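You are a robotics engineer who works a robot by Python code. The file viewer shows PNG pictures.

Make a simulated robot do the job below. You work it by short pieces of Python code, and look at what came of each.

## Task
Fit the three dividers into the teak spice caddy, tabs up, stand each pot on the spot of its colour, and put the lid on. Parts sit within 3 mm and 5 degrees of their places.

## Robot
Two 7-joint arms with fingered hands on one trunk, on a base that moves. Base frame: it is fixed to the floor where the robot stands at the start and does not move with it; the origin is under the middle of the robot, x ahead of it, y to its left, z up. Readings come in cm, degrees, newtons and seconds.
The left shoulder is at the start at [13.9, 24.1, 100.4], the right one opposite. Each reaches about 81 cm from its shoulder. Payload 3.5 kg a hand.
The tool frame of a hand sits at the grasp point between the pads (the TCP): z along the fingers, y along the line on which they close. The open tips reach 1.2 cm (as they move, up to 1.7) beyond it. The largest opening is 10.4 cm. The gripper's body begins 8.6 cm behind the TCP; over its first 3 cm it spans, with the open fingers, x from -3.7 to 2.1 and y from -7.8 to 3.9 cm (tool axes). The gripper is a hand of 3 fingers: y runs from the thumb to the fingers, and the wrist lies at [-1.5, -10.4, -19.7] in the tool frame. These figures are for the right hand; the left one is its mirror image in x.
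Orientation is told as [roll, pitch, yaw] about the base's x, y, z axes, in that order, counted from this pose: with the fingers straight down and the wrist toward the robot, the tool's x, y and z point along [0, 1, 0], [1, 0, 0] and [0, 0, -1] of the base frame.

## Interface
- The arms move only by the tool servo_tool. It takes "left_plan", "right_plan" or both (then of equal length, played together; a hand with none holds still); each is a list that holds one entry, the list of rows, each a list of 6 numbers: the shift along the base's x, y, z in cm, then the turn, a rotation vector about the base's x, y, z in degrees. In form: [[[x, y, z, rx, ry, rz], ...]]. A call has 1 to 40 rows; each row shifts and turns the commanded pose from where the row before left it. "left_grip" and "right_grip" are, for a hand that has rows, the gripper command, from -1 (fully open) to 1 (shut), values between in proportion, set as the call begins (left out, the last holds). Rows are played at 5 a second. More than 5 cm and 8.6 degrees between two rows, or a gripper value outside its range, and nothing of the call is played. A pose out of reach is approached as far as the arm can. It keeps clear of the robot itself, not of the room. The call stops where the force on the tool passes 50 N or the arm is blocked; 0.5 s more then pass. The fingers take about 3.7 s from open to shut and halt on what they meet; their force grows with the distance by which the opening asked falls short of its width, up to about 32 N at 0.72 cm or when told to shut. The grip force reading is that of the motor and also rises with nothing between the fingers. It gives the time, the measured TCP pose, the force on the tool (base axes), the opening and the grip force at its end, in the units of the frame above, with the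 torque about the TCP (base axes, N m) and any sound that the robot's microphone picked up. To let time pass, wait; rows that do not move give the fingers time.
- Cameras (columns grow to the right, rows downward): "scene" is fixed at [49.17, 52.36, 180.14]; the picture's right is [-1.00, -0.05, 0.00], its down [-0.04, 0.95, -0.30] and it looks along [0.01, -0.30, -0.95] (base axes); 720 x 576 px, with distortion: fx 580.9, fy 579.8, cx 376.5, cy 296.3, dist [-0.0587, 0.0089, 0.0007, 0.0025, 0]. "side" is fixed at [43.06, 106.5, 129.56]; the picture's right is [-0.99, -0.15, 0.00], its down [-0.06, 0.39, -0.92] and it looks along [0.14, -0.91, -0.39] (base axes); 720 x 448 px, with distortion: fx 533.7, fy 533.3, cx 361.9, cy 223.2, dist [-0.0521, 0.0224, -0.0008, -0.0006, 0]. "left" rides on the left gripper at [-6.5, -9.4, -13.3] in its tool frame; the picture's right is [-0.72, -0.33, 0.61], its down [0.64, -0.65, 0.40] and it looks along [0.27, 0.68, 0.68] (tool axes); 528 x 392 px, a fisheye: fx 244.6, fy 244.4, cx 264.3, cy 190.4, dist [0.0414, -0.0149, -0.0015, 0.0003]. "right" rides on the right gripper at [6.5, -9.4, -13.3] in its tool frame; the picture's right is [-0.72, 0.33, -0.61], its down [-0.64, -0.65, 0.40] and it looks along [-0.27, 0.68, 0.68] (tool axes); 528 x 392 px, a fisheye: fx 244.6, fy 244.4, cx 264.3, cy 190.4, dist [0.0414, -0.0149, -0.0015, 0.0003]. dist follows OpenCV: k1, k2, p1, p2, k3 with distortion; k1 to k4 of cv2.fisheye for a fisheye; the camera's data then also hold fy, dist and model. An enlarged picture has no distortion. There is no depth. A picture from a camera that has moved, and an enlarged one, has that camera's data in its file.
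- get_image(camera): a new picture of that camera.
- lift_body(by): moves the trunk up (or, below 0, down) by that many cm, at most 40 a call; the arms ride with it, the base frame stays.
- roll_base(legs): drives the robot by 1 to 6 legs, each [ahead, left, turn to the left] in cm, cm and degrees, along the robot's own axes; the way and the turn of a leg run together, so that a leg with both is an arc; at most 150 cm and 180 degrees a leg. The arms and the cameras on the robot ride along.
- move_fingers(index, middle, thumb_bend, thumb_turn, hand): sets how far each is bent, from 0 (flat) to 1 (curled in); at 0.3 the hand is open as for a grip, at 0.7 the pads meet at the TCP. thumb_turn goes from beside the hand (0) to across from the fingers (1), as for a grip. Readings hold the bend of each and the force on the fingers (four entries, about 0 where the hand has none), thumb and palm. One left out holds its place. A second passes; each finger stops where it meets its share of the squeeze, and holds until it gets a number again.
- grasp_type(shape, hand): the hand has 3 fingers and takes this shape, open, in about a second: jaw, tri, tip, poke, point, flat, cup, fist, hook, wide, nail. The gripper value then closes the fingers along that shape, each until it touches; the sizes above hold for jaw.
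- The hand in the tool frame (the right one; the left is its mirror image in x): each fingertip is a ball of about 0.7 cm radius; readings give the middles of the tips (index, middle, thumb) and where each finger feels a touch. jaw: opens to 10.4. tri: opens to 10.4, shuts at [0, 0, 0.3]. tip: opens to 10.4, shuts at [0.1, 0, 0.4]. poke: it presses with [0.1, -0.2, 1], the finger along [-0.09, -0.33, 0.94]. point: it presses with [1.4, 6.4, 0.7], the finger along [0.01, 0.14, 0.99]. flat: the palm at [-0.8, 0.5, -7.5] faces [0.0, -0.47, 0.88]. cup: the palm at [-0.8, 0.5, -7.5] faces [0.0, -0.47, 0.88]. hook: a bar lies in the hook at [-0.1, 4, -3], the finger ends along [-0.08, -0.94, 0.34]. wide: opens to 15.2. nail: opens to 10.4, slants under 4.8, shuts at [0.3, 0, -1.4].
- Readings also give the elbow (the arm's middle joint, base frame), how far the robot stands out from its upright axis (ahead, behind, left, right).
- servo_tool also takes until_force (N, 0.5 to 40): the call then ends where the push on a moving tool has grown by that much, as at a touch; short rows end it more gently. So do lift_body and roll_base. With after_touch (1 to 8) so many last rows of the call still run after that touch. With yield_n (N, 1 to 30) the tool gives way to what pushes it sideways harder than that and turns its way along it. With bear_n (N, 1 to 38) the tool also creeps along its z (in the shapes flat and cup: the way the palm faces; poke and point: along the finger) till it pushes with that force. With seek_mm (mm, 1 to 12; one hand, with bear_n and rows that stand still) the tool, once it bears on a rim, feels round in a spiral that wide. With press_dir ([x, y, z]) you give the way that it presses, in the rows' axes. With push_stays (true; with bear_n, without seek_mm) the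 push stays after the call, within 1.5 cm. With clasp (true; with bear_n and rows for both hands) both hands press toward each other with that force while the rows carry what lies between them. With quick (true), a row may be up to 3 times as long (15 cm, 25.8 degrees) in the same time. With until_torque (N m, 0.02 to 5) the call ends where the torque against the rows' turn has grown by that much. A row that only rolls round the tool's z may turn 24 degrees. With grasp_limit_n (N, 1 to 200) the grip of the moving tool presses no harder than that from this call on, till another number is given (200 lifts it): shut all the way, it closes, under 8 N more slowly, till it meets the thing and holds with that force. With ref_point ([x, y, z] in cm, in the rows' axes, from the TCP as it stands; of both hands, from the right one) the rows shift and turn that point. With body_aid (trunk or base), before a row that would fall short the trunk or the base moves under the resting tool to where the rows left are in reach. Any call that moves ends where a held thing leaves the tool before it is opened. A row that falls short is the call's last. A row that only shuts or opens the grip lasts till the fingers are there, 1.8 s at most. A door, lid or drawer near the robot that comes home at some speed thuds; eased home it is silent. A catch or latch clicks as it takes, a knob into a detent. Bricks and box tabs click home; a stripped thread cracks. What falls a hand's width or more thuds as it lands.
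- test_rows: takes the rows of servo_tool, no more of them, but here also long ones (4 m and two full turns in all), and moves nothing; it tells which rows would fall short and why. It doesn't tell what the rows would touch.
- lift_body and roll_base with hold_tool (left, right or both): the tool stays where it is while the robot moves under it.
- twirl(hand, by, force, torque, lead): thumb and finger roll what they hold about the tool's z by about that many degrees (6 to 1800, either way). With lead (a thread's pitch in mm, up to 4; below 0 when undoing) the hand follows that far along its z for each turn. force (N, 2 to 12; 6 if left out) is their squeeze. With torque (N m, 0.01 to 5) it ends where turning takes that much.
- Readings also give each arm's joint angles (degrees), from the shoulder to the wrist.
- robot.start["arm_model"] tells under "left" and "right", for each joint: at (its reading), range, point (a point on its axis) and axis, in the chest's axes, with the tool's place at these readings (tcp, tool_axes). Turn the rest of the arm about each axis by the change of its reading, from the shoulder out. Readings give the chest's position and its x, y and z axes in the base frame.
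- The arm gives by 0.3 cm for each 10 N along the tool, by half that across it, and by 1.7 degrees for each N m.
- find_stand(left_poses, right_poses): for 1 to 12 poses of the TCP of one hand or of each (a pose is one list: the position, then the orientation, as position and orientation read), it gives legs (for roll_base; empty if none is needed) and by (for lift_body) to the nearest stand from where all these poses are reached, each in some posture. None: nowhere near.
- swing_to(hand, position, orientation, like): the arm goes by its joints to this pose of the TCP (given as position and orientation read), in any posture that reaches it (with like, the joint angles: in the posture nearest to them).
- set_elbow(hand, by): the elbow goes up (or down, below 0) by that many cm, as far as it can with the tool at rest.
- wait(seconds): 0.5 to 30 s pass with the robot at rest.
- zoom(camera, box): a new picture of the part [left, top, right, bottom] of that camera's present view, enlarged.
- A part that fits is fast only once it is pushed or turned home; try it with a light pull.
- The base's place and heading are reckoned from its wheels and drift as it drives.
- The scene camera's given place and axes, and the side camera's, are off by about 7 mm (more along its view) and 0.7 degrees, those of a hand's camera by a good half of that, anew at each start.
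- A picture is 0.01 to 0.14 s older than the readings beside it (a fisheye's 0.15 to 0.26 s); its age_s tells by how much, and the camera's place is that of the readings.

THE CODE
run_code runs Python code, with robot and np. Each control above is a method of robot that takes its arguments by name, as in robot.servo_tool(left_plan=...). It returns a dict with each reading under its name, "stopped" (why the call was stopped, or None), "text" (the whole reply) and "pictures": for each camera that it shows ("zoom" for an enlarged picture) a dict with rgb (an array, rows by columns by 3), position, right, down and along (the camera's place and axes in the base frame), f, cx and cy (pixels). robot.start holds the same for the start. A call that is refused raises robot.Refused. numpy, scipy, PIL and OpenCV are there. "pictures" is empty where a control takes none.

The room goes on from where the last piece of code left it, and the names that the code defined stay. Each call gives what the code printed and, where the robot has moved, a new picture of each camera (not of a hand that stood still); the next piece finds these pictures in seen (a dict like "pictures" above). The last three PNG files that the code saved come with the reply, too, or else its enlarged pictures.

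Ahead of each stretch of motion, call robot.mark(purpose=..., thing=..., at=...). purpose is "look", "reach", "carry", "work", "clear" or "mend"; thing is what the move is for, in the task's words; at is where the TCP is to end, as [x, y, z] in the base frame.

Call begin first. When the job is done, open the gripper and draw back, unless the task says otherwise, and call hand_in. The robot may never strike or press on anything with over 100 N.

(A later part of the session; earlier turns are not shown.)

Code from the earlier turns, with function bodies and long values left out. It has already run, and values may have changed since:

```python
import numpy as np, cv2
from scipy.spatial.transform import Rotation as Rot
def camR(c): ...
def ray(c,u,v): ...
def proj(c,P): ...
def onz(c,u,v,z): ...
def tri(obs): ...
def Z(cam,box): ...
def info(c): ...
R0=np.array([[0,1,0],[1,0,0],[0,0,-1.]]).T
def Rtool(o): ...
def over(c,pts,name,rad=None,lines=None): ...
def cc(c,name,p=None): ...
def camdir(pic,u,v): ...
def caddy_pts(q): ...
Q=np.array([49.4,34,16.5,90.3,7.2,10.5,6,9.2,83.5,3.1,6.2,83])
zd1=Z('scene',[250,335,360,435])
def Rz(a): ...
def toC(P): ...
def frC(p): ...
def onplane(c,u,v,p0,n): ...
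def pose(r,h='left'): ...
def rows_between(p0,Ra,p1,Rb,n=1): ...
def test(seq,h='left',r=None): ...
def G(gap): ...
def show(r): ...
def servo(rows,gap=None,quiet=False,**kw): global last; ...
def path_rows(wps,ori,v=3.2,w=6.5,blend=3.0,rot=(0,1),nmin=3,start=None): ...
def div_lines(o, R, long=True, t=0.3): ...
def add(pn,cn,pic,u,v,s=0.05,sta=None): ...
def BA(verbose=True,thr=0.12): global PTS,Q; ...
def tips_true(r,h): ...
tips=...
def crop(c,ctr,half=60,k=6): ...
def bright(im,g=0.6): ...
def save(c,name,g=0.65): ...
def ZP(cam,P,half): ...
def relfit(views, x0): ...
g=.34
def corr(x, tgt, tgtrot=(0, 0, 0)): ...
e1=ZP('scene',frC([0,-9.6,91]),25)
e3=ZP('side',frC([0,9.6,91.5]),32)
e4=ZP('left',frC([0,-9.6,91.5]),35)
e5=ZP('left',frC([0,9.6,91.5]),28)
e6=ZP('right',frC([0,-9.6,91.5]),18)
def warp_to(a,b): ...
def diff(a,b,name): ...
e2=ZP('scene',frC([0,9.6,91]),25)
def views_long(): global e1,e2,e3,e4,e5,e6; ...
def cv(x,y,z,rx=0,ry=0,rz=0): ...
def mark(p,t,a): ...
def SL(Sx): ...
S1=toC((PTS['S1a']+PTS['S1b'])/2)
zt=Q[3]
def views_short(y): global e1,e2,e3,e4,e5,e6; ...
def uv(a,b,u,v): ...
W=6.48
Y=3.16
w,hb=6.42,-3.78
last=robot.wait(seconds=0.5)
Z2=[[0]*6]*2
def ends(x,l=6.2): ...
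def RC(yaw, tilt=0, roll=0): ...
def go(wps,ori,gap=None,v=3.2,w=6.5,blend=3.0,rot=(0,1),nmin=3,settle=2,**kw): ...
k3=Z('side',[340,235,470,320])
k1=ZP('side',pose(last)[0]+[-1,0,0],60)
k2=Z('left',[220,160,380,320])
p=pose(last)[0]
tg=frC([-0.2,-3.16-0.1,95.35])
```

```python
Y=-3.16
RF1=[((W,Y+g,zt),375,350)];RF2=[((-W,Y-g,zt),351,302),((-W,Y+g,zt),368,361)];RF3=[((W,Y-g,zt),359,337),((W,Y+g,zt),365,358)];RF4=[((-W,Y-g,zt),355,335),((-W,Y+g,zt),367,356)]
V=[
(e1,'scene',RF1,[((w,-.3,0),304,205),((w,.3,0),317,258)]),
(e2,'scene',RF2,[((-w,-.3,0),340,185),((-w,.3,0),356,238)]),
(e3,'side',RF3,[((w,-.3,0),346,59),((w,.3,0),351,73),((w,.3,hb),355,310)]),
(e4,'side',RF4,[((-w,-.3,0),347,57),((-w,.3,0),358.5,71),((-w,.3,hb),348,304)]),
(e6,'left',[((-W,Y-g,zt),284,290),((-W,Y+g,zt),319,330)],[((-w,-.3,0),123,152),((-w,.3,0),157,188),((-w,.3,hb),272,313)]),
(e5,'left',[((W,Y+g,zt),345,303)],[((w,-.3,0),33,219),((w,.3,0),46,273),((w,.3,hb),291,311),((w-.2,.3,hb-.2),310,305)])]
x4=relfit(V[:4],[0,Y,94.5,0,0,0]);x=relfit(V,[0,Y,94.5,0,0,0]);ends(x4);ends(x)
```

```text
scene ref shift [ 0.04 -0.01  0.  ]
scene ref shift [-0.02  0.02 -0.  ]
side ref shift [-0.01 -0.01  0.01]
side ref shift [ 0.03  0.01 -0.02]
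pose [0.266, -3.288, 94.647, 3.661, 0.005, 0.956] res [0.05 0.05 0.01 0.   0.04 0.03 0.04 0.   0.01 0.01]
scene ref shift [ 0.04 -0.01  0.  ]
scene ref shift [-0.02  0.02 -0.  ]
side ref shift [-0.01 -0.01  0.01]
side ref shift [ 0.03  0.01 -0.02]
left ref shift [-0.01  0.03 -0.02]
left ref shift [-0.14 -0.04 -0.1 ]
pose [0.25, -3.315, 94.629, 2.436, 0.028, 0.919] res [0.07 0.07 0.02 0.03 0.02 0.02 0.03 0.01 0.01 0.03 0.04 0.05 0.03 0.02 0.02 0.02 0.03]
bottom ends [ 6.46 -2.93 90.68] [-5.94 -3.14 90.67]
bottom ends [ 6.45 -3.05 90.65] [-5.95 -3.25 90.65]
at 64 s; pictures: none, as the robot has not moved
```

```python
RF1=[((W,Y-g,zt),)+uv(zd1,e1,498,93),((W,Y+g,zt),)+uv(zd1,e1,504,116.5)];print(RF1)
V[0]=(e1,'scene',RF1,[((w,-.3,0),304,205),((w,.3,0),317,258),((w,.3,hb),352,348)])
V[1]=(e2,'scene',RF2,[((-w,-.3,0),340,185),((-w,.3,0),356,238),((-w,.3,hb),343,338)])
x4=relfit(V[:4],[0,Y,94.5,0,0,0]);x=relfit(V,[0,Y,94.5,0,0,0]);ends(x4);ends(x)
d=corr((x+x4)/2,[0,Y,94.12]);print(d)
servo([d/3]*3+Z2);views_short(Y)
```

```text
[((6.48, -3.5, np.float64(90.00263383942689)), 355.54689576380747, 292.11504765340794), ((6.48, -2.8200000000000003, np.float64(90.00263383942689)), 370.5852289468146, 351.0151859535191)]
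scene ref shift [-0.02 -0.02  0.  ]
scene ref shift [-0.02  0.02 -0.  ]
side ref shift [-0.01 -0.01  0.01]
side ref shift [ 0.03  0.01 -0.02]
pose [0.249, -3.296, 94.633, 2.715, -0.007, 0.994] res [0.01 0.02 0.02 0.01 0.02 0.01 0.02 0.02 0.03 0.02 0.01 0.02]
scene ref shift [-0.02 -0.02  0.  ]
scene ref shift [-0.02  0.02 -0.  ]
side ref shift [-0.01 -0.01  0.01]
side ref shift [ 0.03  0.01 -0.02]
left ref shift [-0.01  0.03 -0.02]
left ref shift [-0.14 -0.04 -0.1 ]
pose [0.24, -3.314, 94.63, 2.601, -0.02, 0.964] res [0.03 0.03 0.03 0.02 0.03 0.01 0.02 0.01 0.03 0.02 0.01 0.03 0.03 0.04 0.02 0.02 0.02 0.03 0.04]
bottom ends [ 6.45 -3.   90.66] [-5.95 -3.22 90.65]
bottom ends [ 6.44 -3.03 90.66] [-5.96 -3.24 90.65]
[-0.29  0.1  -0.5  -2.55 -0.75 -0.98]
t 64.8 stopped: None
  position [49.57, 30.7, 94.92]
  orientation [-0.2, -0.4, -74.3]
  wrist_force [-0.2, -0.3, 0.0]
  wrist_torque [-0.02, -0.01, 0.0]
  finger_gap 0.09
  finger_force 13.6
  fingertips [[-0.69, 0.62, 0.43], [1.09, 0.73, 0.5], [0.02, -0.89, 0.25]]
  finger forces [9.3, 4.9, 0.0, 0.0, 14.2, 0.1]
  joint angles [-15.4, 110.5, 49.5, 102.3, 136.7, -72.9, -48.6]
  elbow [22.69, 51.28, 109.37]
 + left_mean force [-0.11, 0.14, -0.15]
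 + left_touch [[-0.62, 0.22, 0.34], [1.08, 0.17, 0.37], [0.0, -0.41, 0.37]]
 + right_mean force [-0.27, -0.04, 0.22]
 + left joints allow a turn about the tool's z of [110.0, -200.0]
at 65 s; pictures: scene, left, side, a.png, b.png, c.png
```

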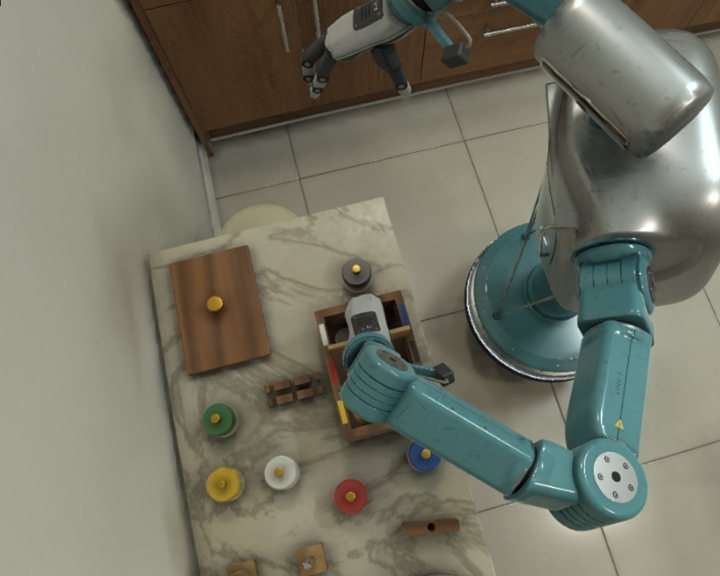

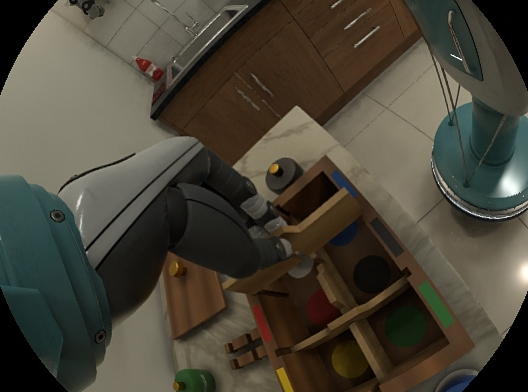

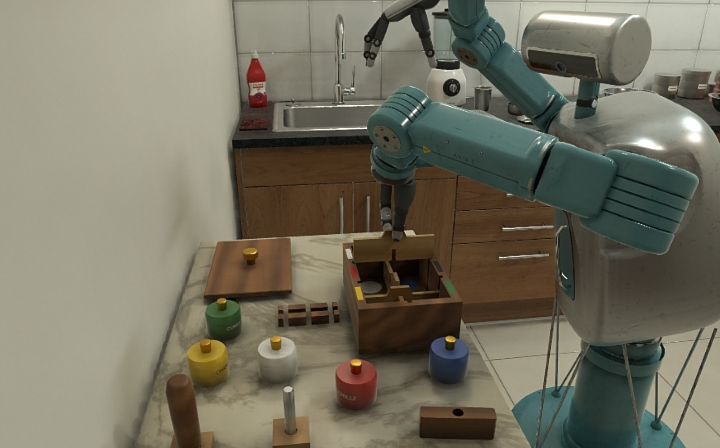

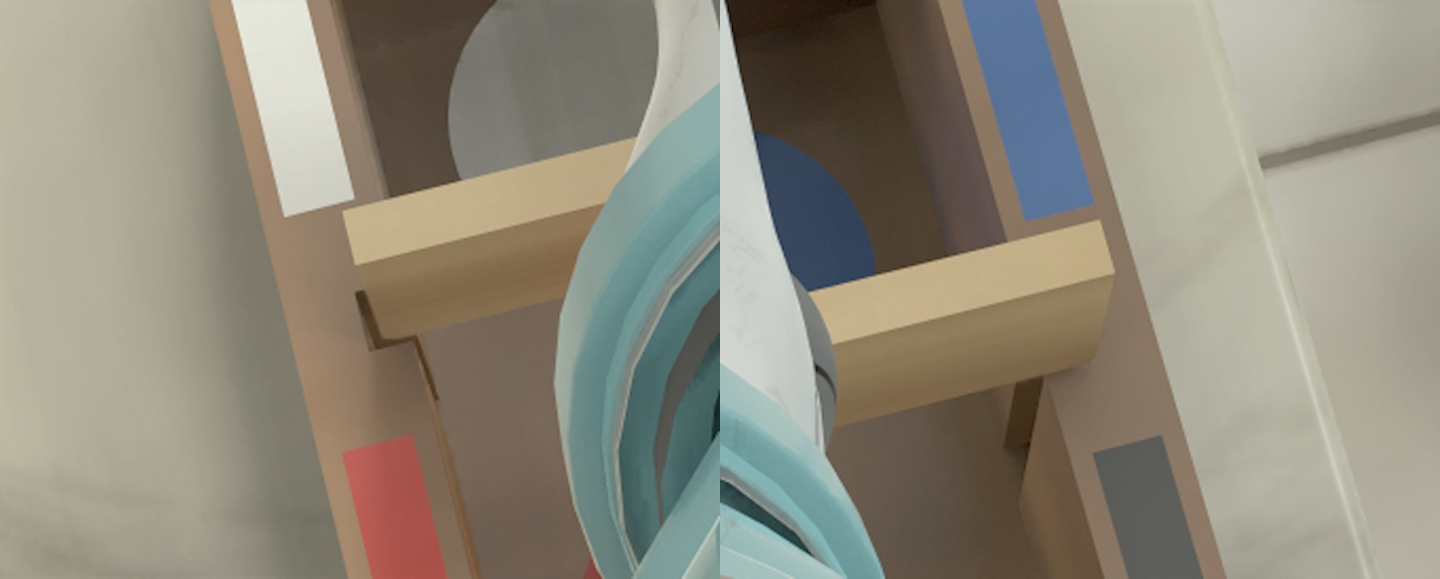

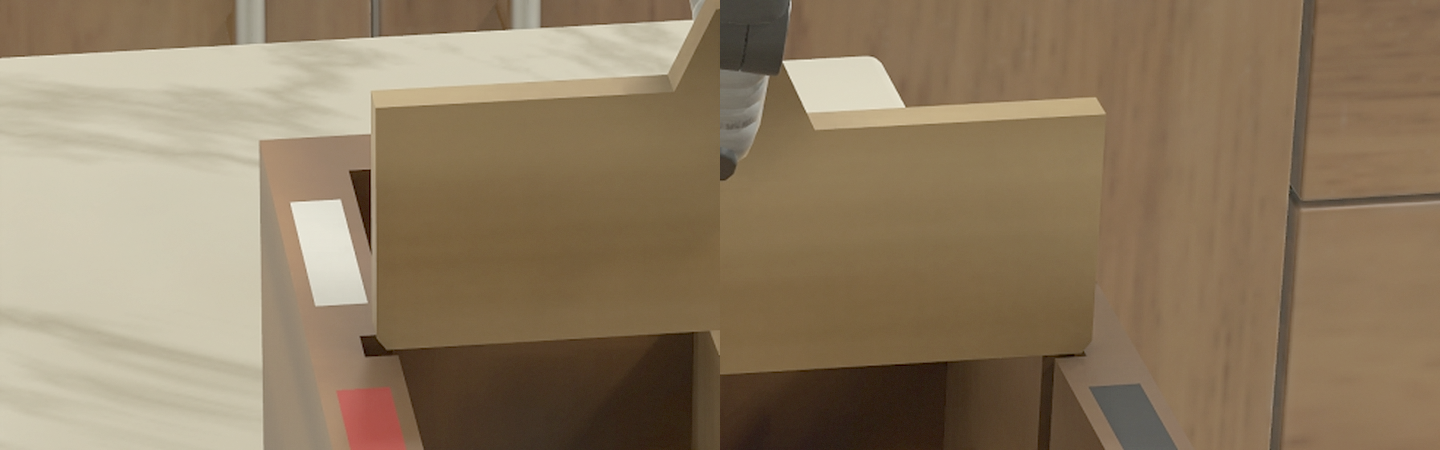

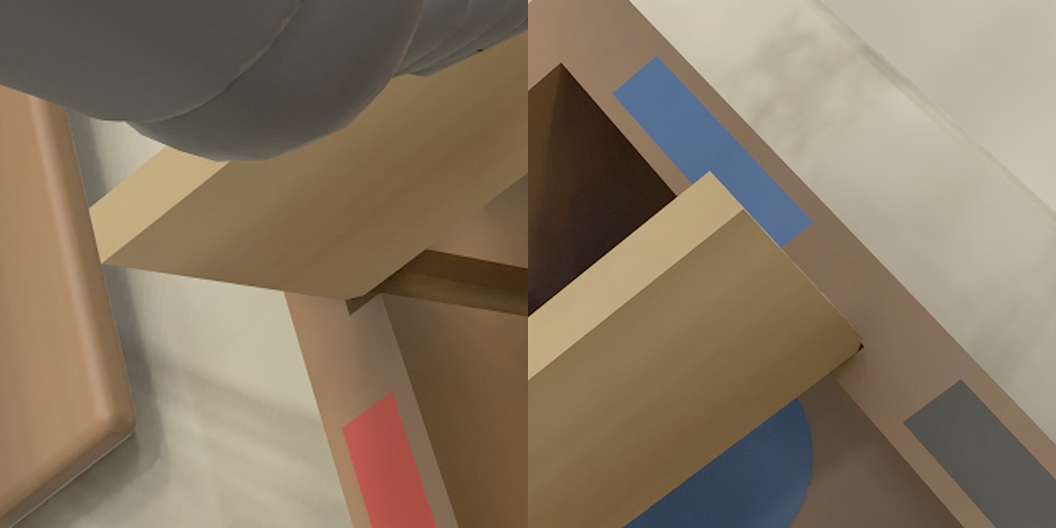

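```python
V=[
(e1,'scene',RF1,[((w,-.3,0),342,212),((w,.3,0),355,265),((w,.3,hb),381,339)]),
(e2,'scene',RF2,[((-w,-.3,0),380,219),((-w,.3,0),395,272),((-w,.3,hb),376,360)]),
(e3,'side',RF3,[((w,-.3,0),371,92),((w,.3,0),376,108),((w,.3,hb),376,339)]),
(e4,'side',RF4,[((-w,-.3,0),375,97),((-w,.3,0),386,114),((-w,.3,hb),372,340)]),
(e6,'left',[((-W,Y+g,zt),336,347)],[((-w,-.3,0),182,170),((-w,.3,0),217,208),((-w,.3,hb),333,342)]),
(e5,'left',[((W,Y+g,zt),350,316)],[((w,-.3,0),88,207),((w,.3,0),102,263),((w,.3,hb),346,301),((w-.2,.3,hb-.2),366,296)])]
x4=relfit(V[:4],[0,Y,94.5,0,0,0]);x=relfit(V,[0,Y,94.5,0,0,0]);ends(x4);ends(x)
```

```text
scene ref shift [-0.02 -0.02  0.  ]
scene ref shift [-0.02  0.02 -0.  ]
side ref shift [-0.01 -0.01  0.01]
side ref shift [ 0.03  0.01 -0.02]
pose [-0.11, -3.103, 94.087, 0.22, -0.012, -0.392] res [0.02 0.01 0.02 0.01 0.01 0.01 0.02 0.02 0.01 0.01 0.01 0.  ]
scene ref shift [-0.02 -0.02  0.  ]
scene ref shift [-0.02  0.02 -0.  ]
side ref shift [-0.01 -0.01  0.01]
side ref shift [ 0.03  0.01 -0.02]
left ref shift [ 0.   -0.08  0.04]
left ref shift [-0.16 -0.19 -0.08]
pose [-0.118, -3.134, 94.081, 0.535, -0.012, -0.425] res [0.05 0.04 0.02 0.02 0.02 0.02 0.02 0.02 0.01 0.01 0.01 0.01 0.06 0.05 0.04 0.06 0.02 0.04 0.  ]
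bottom ends [ 6.09 -3.13 90.11] [-6.31 -3.05 90.11]
bottom ends [ 6.08 -3.14 90.1 ] [-6.32 -3.05 90.1 ]
at 65 s; pictures: none, as the robot has not moved
```

```python
servo([cv(0.04,-0.03,-0.01,0,0,0.2)]*2+Z2);views_short(Y)
```

```text
t 65.7 stopped: None
  position [49.59, 30.51, 94.84]
  orientation [-0.3, -0.2, -73.8]
  wrist_force [0.3, -0.3, -1.1]
  wrist_torque [-0.02, 0.01, 0.0]
  finger_gap 0.09
  finger_force 14.2
  fingertips [[-0.69, 0.62, 0.43], [1.09, 0.73, 0.5], [0.02, -0.89, 0.25]]
  finger forces [9.2, 5.0, 0.0, 0.0, 14.3, 0.1]
  joint angles [-15.4, 110.7, 49.5, 102.5, 136.6, -72.4, -48.0]
  elbow [22.92, 51.68, 109.59]
 + left_mean force [-0.21, -0.38, -0.23]
 + left_touch [[-0.59, 0.21, 0.49], [1.11, 0.11, 0.43], [0.0, -0.4, 0.29]]
 + right_mean force [-0.07, -0.36, -0.09]
 + left joints allow a turn about the tool's z of [110.0, -200.0]
at 66 s; pictures: scene, side, a.png, b.png, c.png
```

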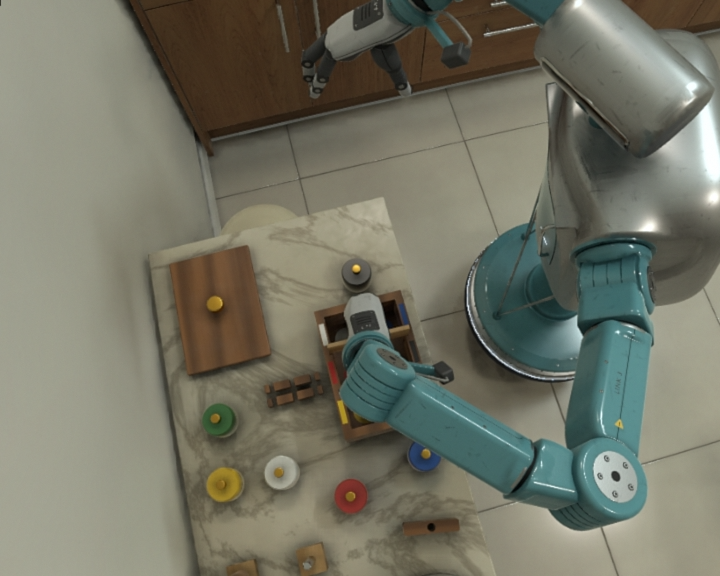

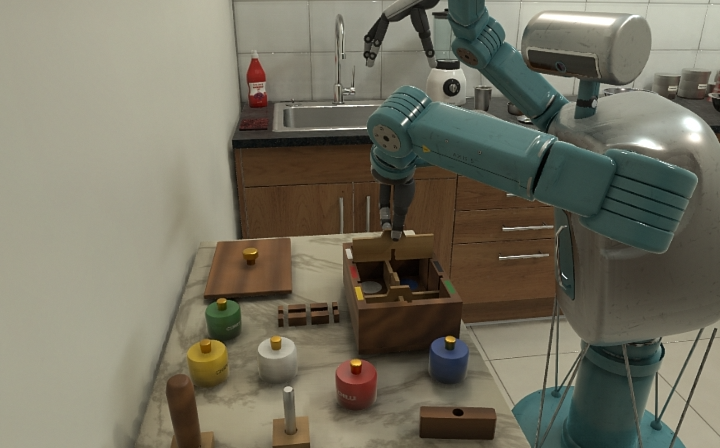

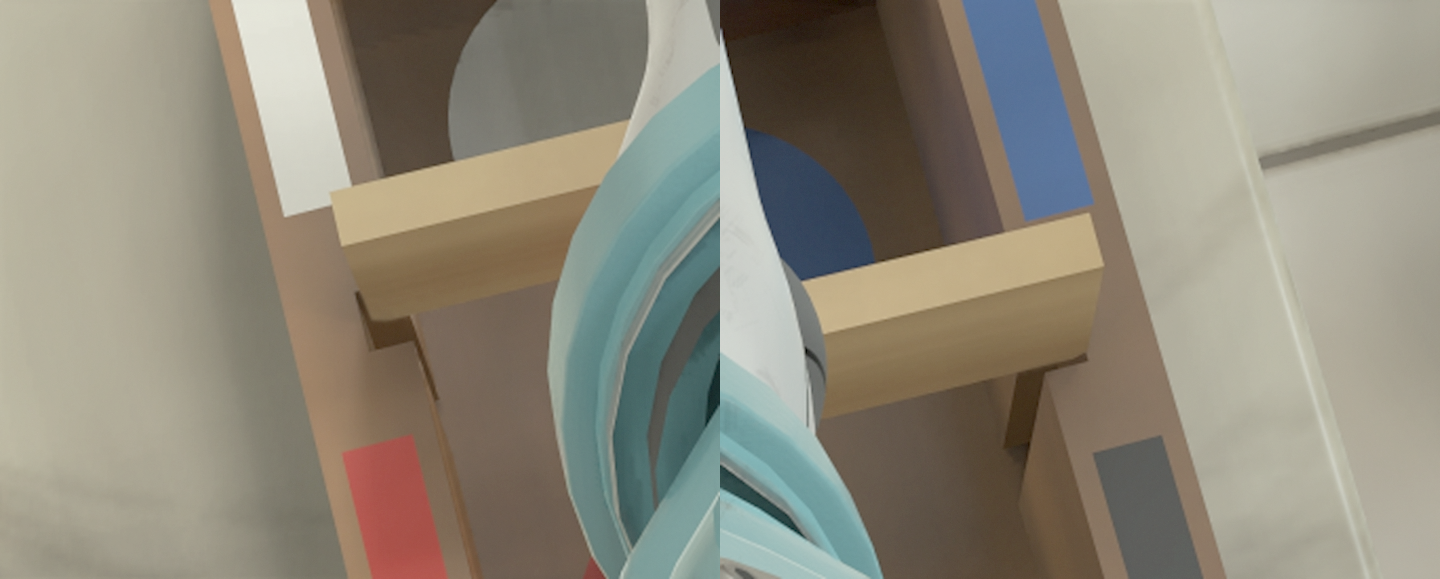

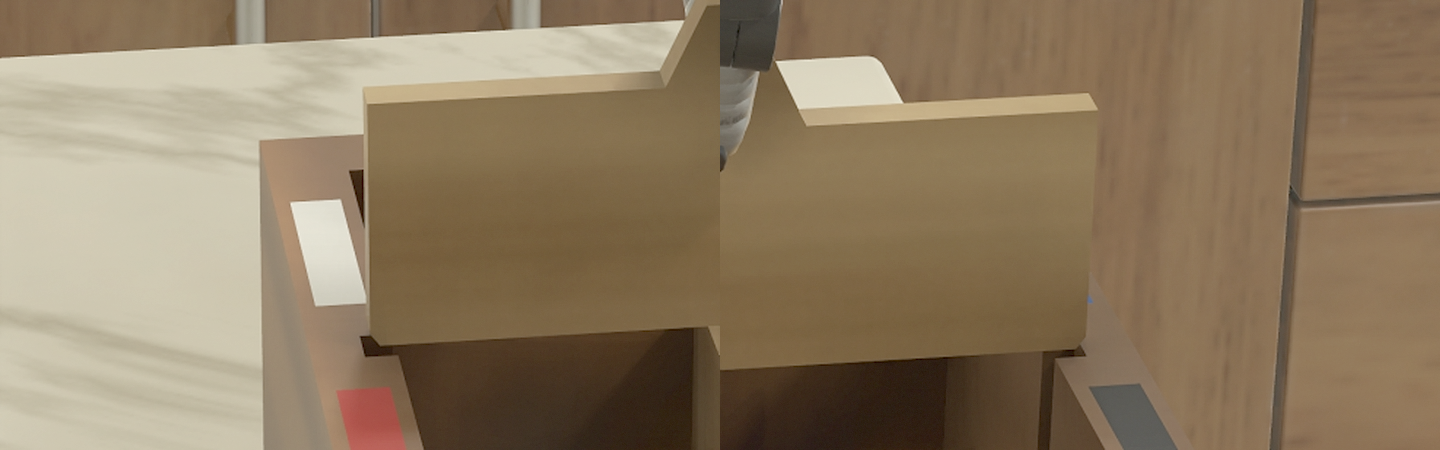

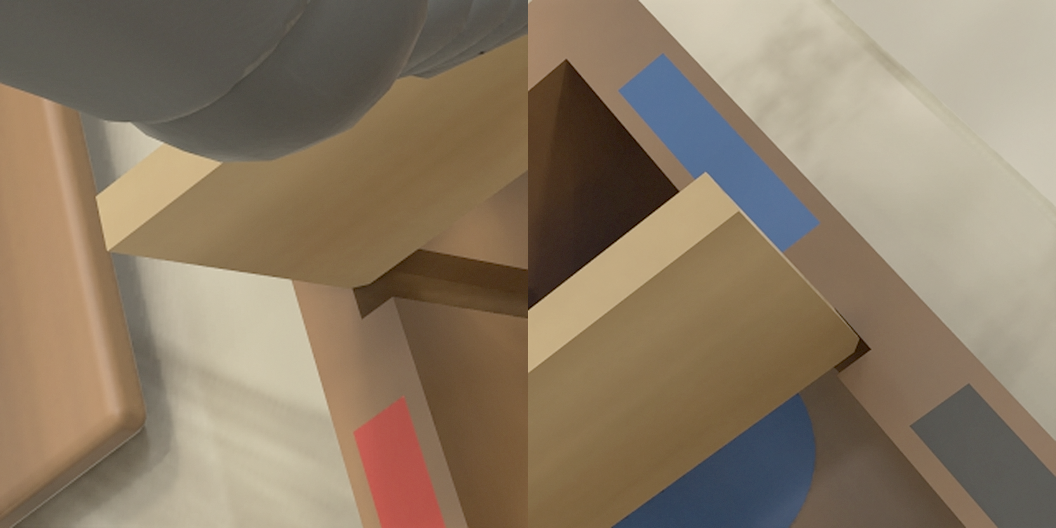

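```python
mark('work','second short divider',[49.6,30.6,88.9])
servo([cv(-0.055,0,-0.085,0,-0.7,0)]*3+[cv(0,0.035,-0.01,0,0,0.3)]*3+Z2);views_short(Y)
```

```text
t 67.4 stopped: None
  position [49.37, 30.44, 94.57]
  orientation [2.1, -0.4, -73.0]
  wrist_force [-1.1, 0.3, -0.7]
  wrist_torque [-0.03, 0.0, -0.01]
  finger_gap 0.09
  finger_force 14.2
  fingertips [[-0.69, 0.62, 0.43], [1.09, 0.73, 0.5], [0.02, -0.89, 0.25]]
  finger forces [9.4, 5.0, 0.0, 0.1, 14.3, 0.1]
  joint angles [-13.9, 108.6, 49.1, 105.5, 133.8, -70.6, -46.6]
  elbow [21.99, 52.08, 109.04]
 + left_mean force [0.22, 0.21, -0.06]
 + left_touch [[-0.58, 0.17, 0.42], [1.07, 0.25, 0.36], [0.06, -0.39, 0.34]]
 + right_mean force [0.06, 0.17, -0.31]
 + left joints allow a turn about the tool's z of [140.0, -200.0]
at 67 s; pictures: scene, left, side, a.png, b.png, c.png
```

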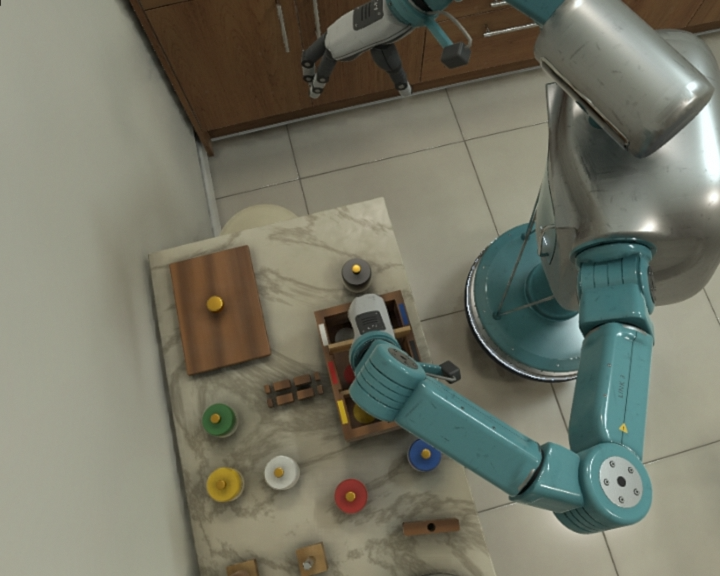

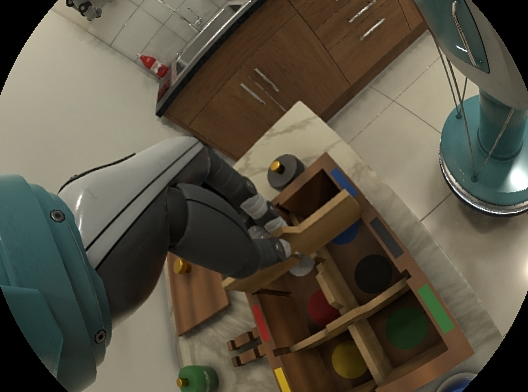

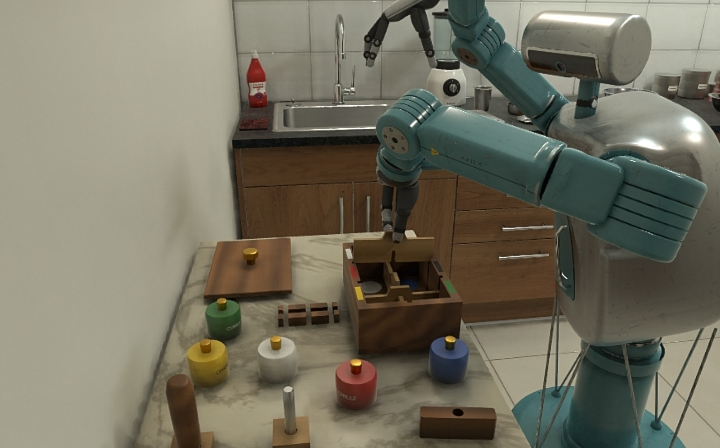

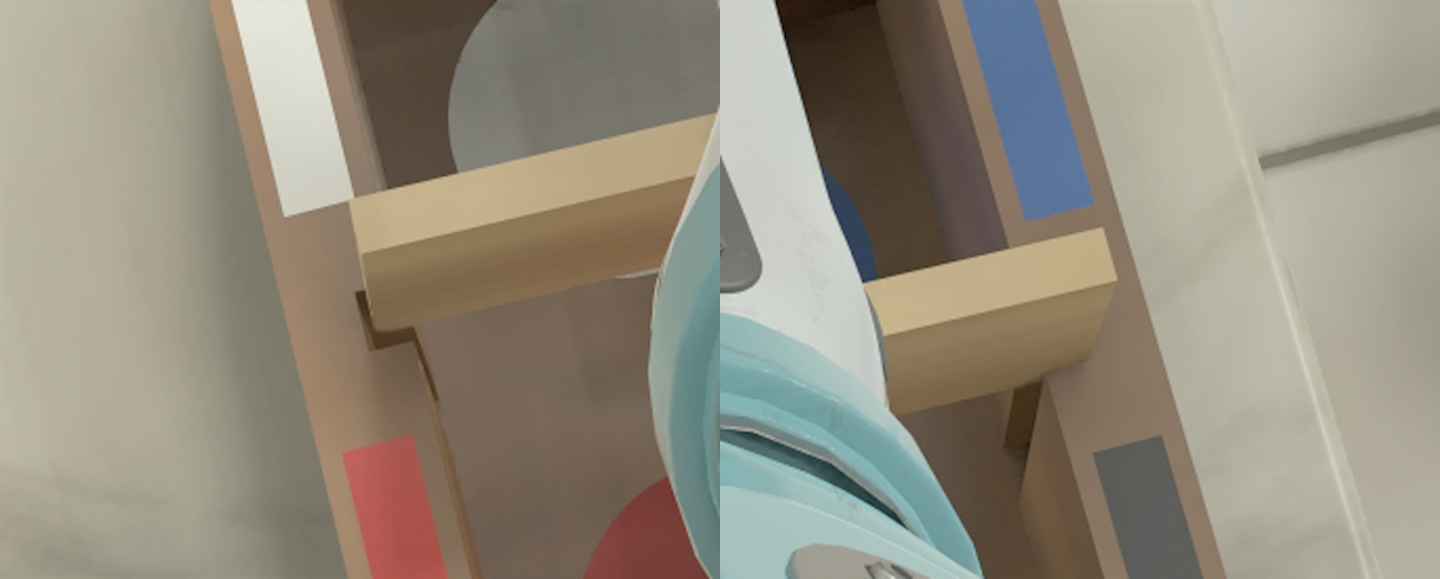

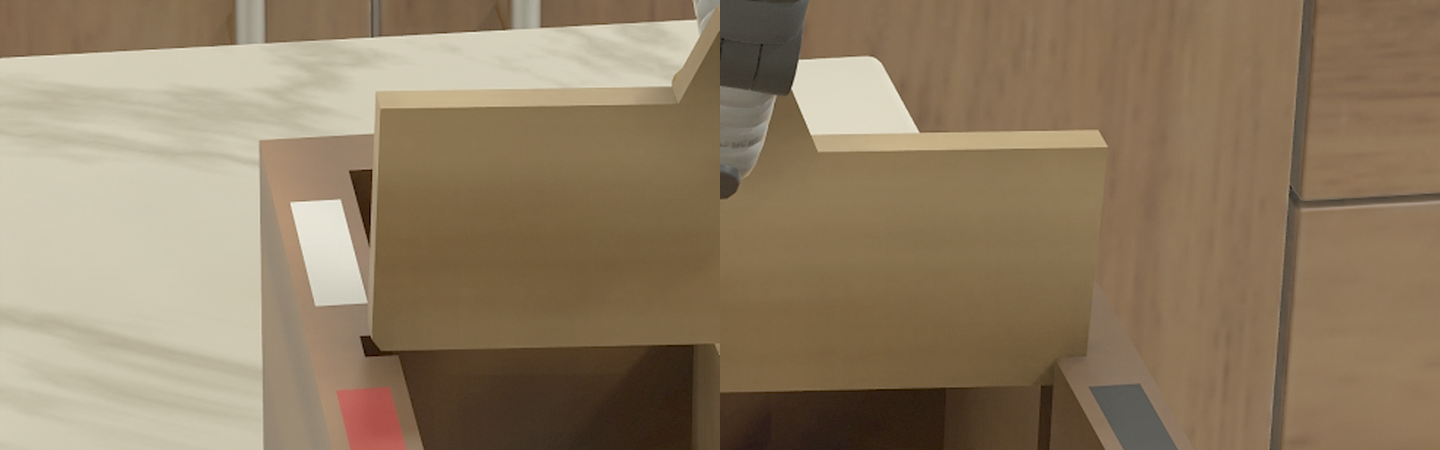

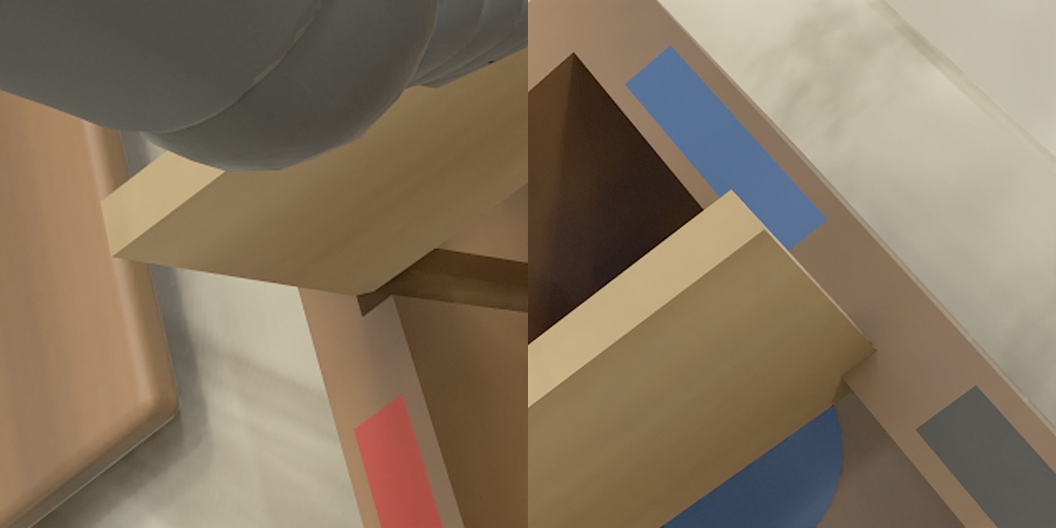

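```python
servo([cv(0,0.025,0,0,0,0.3)]*3+[cv(0.055,0,-0.085,0,0.7,0)]*3+Z2);views_short(Y)
```

```text
t 69.1 stopped: None
  position [49.64, 30.71, 94.29]
  orientation [0.1, -0.4, -71.8]
  wrist_force [-0.6, 1.0, 0.0]
  wrist_torque [0.01, 0.02, 0.0]
  finger_gap 0.09
  finger_force 14.4
  fingertips [[-0.69, 0.62, 0.43], [1.09, 0.73, 0.5], [0.02, -0.89, 0.25]]
  finger forces [9.3, 5.1, 0.0, 0.0, 14.3, 0.1]
  joint angles [-14.8, 109.2, 48.6, 104.2, 134.8, -70.8, -46.1]
  elbow [22.45, 51.95, 109.28]
 + left_mean force [0.4, -0.27, 0.04]
 + left_touch [[-0.53, 0.15, 0.43], [1.03, 0.25, 0.38], [0.04, -0.38, 0.27]]
 + right_mean force [0.17, -0.56, -0.32]
 + left joints allow a turn about the tool's z of [120.0, -200.0]
at 69 s; pictures: scene, left, side, a.png, b.png, c.png
```

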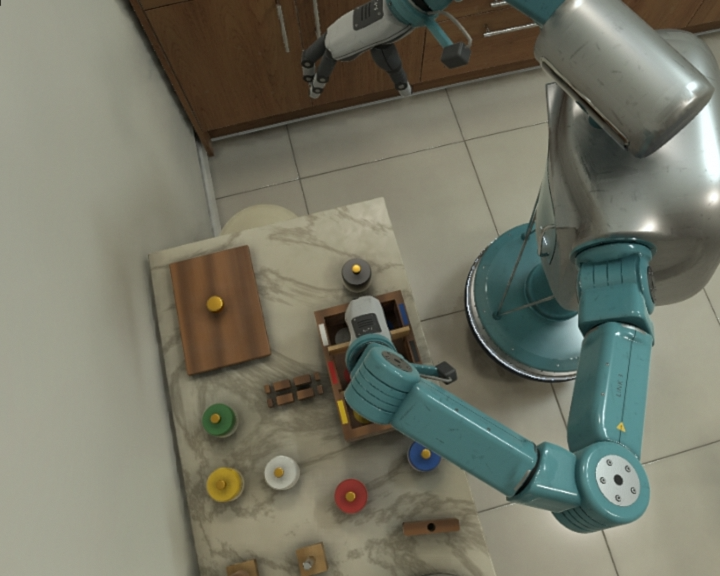

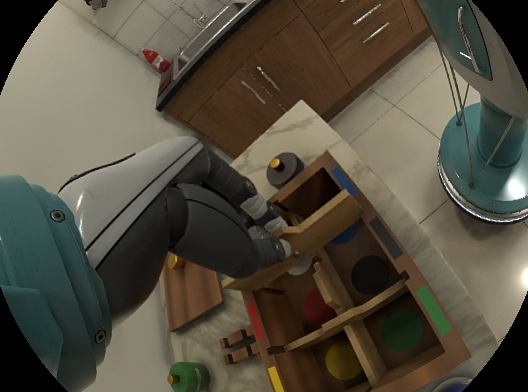

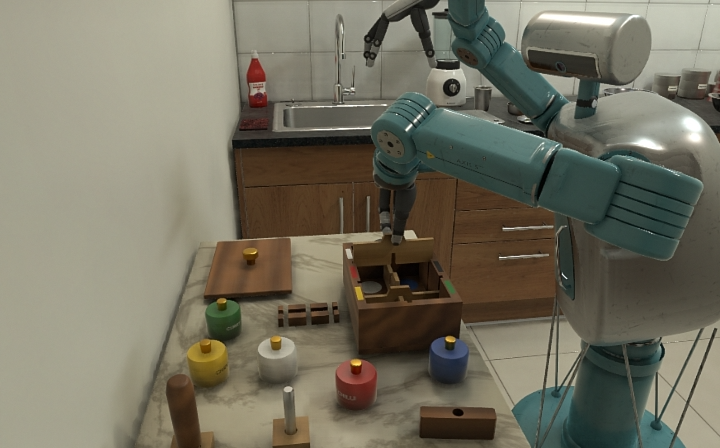

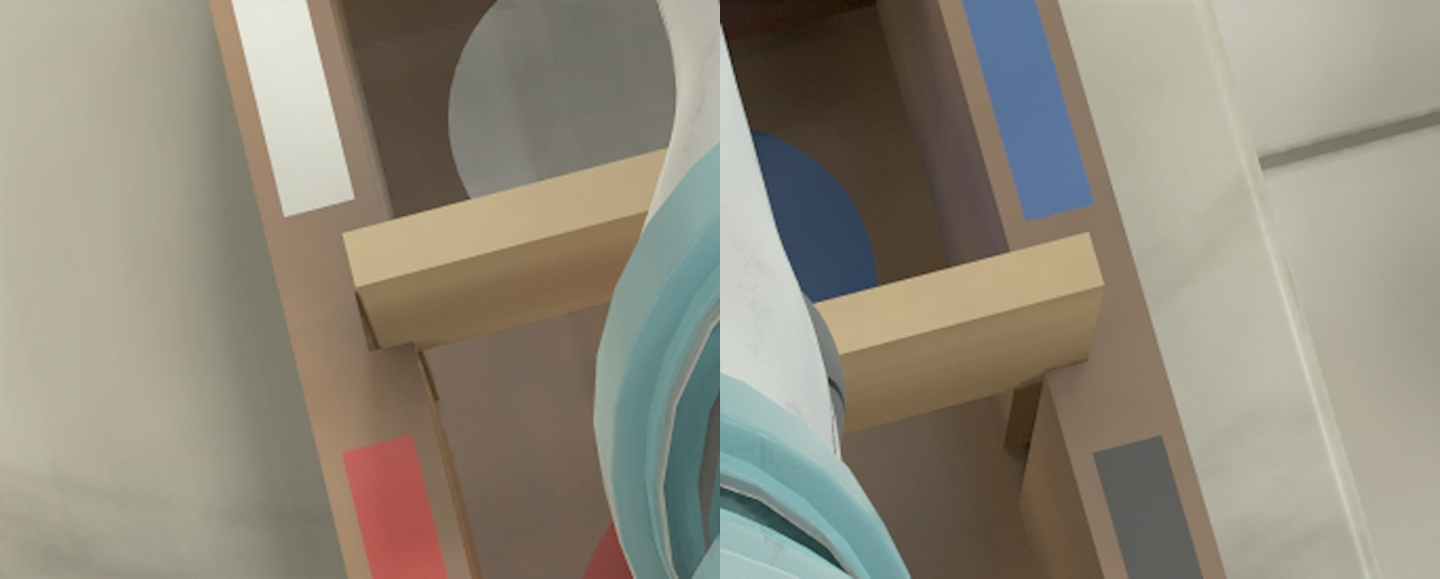

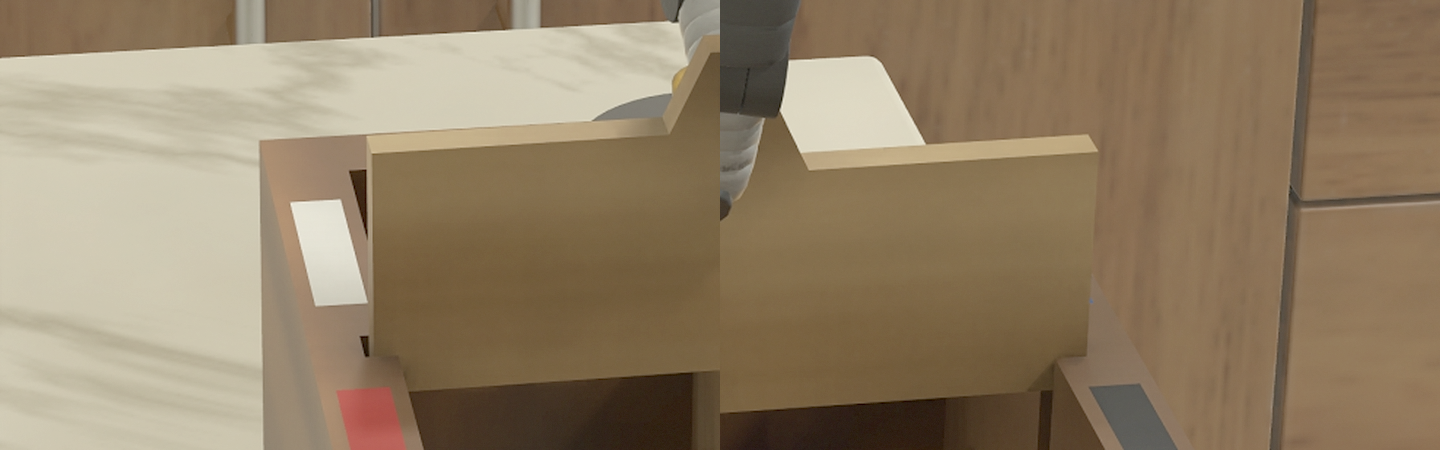

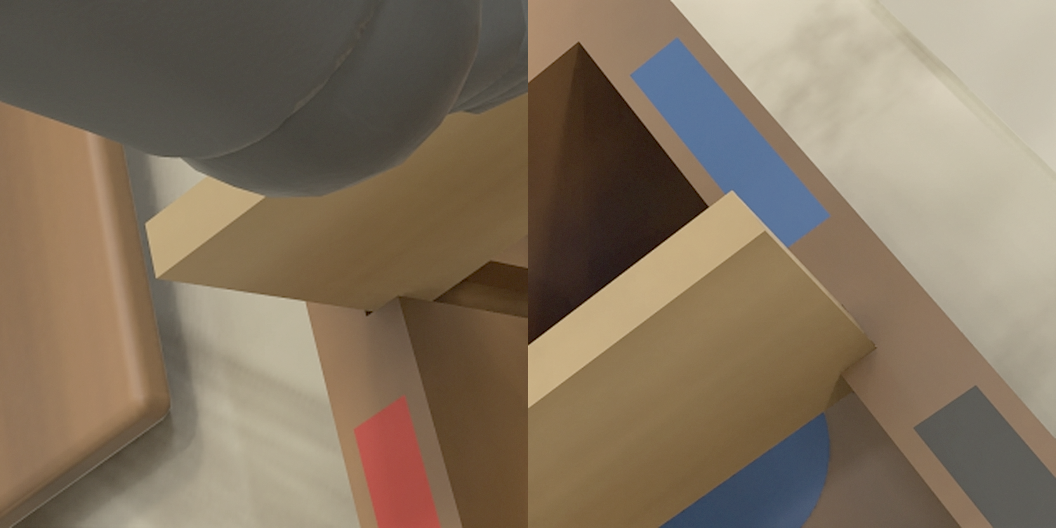

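```python
servo([cv(0.01,-0.02,-0.45)]*3+[cv(0,0,-0.45)]*7+[cv(0,0,-0.3)]*3,until_force=4)
k1=ZP('side',frC([0,Y,89]),55);over(cc(k1,'side'),tips(last,'left'),'a.png',.7,div_lines(frC([0,Y,87.39]),Rz(Q[2]),False))
k2=Z('left',[230,170,380,320]);save(k2,'b.png')
k3=ZP('right',frC([0,Y,89]),25);save(k3,'c.png')
```

```text
t 72.1 stopped: None
  position [49.62, 30.68, 88.87]
  orientation [0.2, -0.4, -71.8]
  wrist_force [-0.5, -1.0, -0.2]
  wrist_torque [0.0, 0.0, -0.01]
  finger_gap 0.05
  finger_force 13.8
  fingertips [[-0.46, 0.65, 0.39], [1.09, 0.73, 0.5], [0.02, -0.89, 0.25]]
  finger forces [8.7, 5.1, 0.0, 0.0, 13.7, 0.0]
  joint angles [-18.9, 106.6, 45.2, 108.1, 131.1, -64.3, -48.6]
  elbow [22.15, 52.4, 107.3]
 + left_touch [[-0.54, 0.18, 0.38], [1.05, 0.22, 0.45], [-0.01, -0.41, 0.31]]
 + left joints allow a turn about the tool's z of [140.0, -190.0]
at 72 s; pictures: scene, left, side, a.png, b.png, c.png
```

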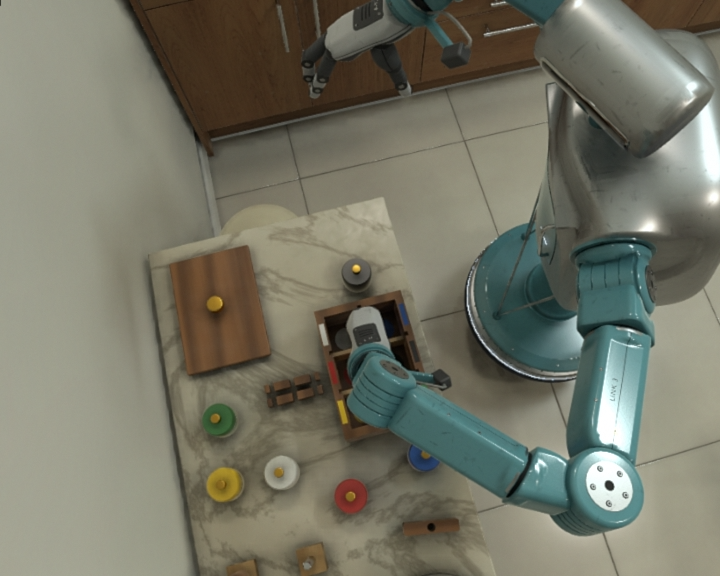

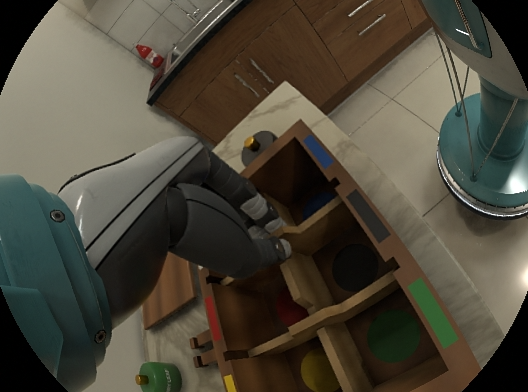

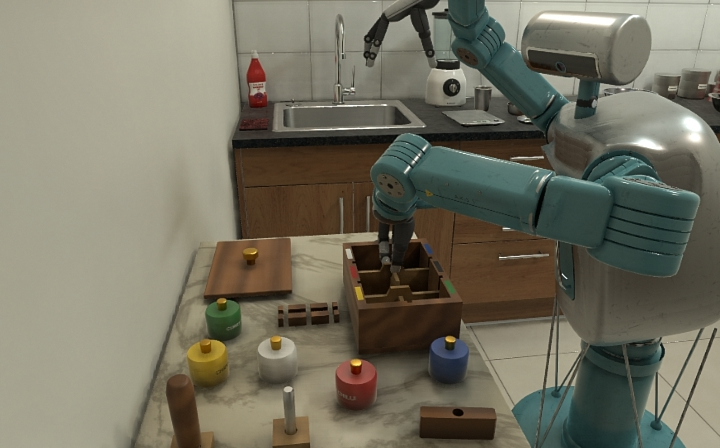

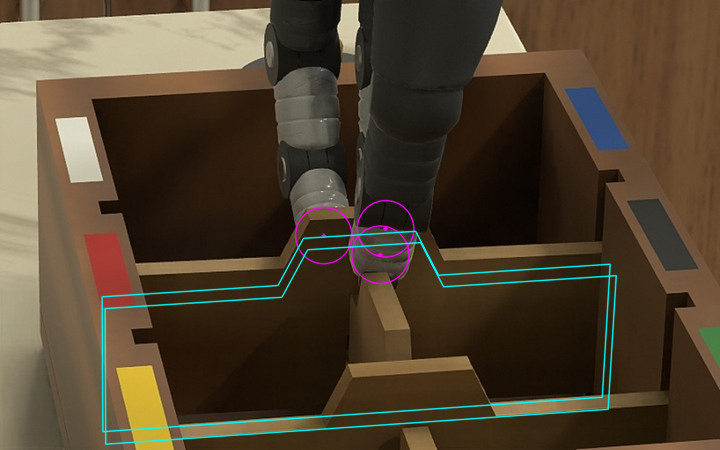

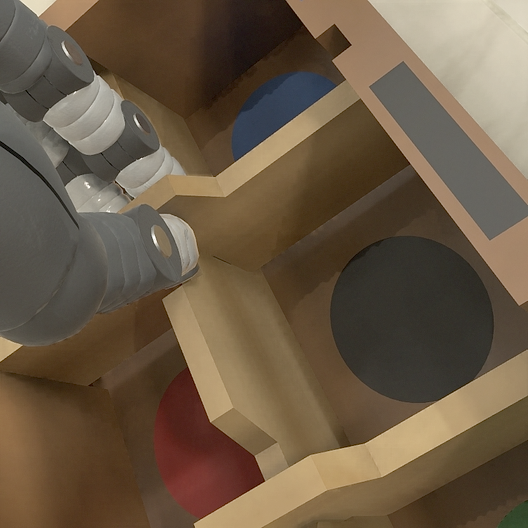

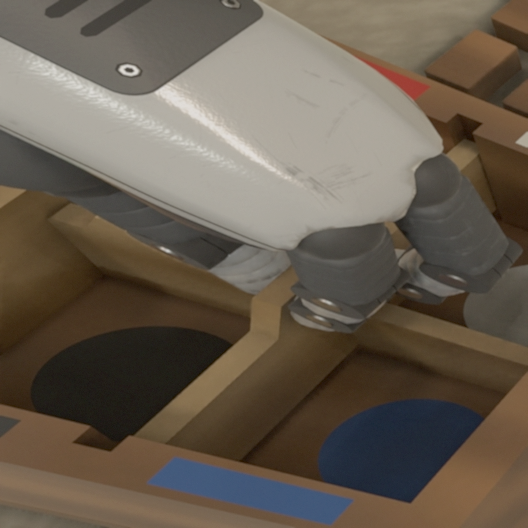

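```python
kk=cc(ZP('side',frC([S1[0]+0.3,S1[1]-0.2,89.0])+[-1,0,0],60),'side')
p=np.array([59.32,36.37,88.97]);R=Rtool([-0.1,7.7,16.9]);J={}
for n,(u,v,xx) in dict(mP=(137,179,2.65),mD=(207,257,2.25),mT=(268,264,1.1),iP=(178,124,0.2),iD=(222,203,0.25),iT=(266,229,-.6),tI=(406,157,.85),tT=(386,221,0),tM=(424,20,0)).items():
    J[n]=R.T@(onplane(kk,u,v,p+R[:,0]*xx,R[:,0])-p);print(n,J[n])
for nm in ['kred','kblue','kwhite']:
    k=ZP('scene',PTS[nm]-[0,0,2],25);save(k,nm+'.png',1);globals()['z'+nm]=k
```

```text
mP [ 2.65  4.18 -3.63]
mD [ 2.25  2.91 -0.9 ]
mT [1.1  1.49 0.29]
iP [ 0.2   3.07 -3.64]
iD [ 0.25  2.37 -1.22]
iT [-0.6   1.43  0.23]
tI [ 0.85 -2.42 -1.9 ]
tT [-0.   -1.65  0.31]
tM [-0.   -3.45 -5.19]
at 72 s; pictures: kred.png, kblue.png, kwhite.png
```

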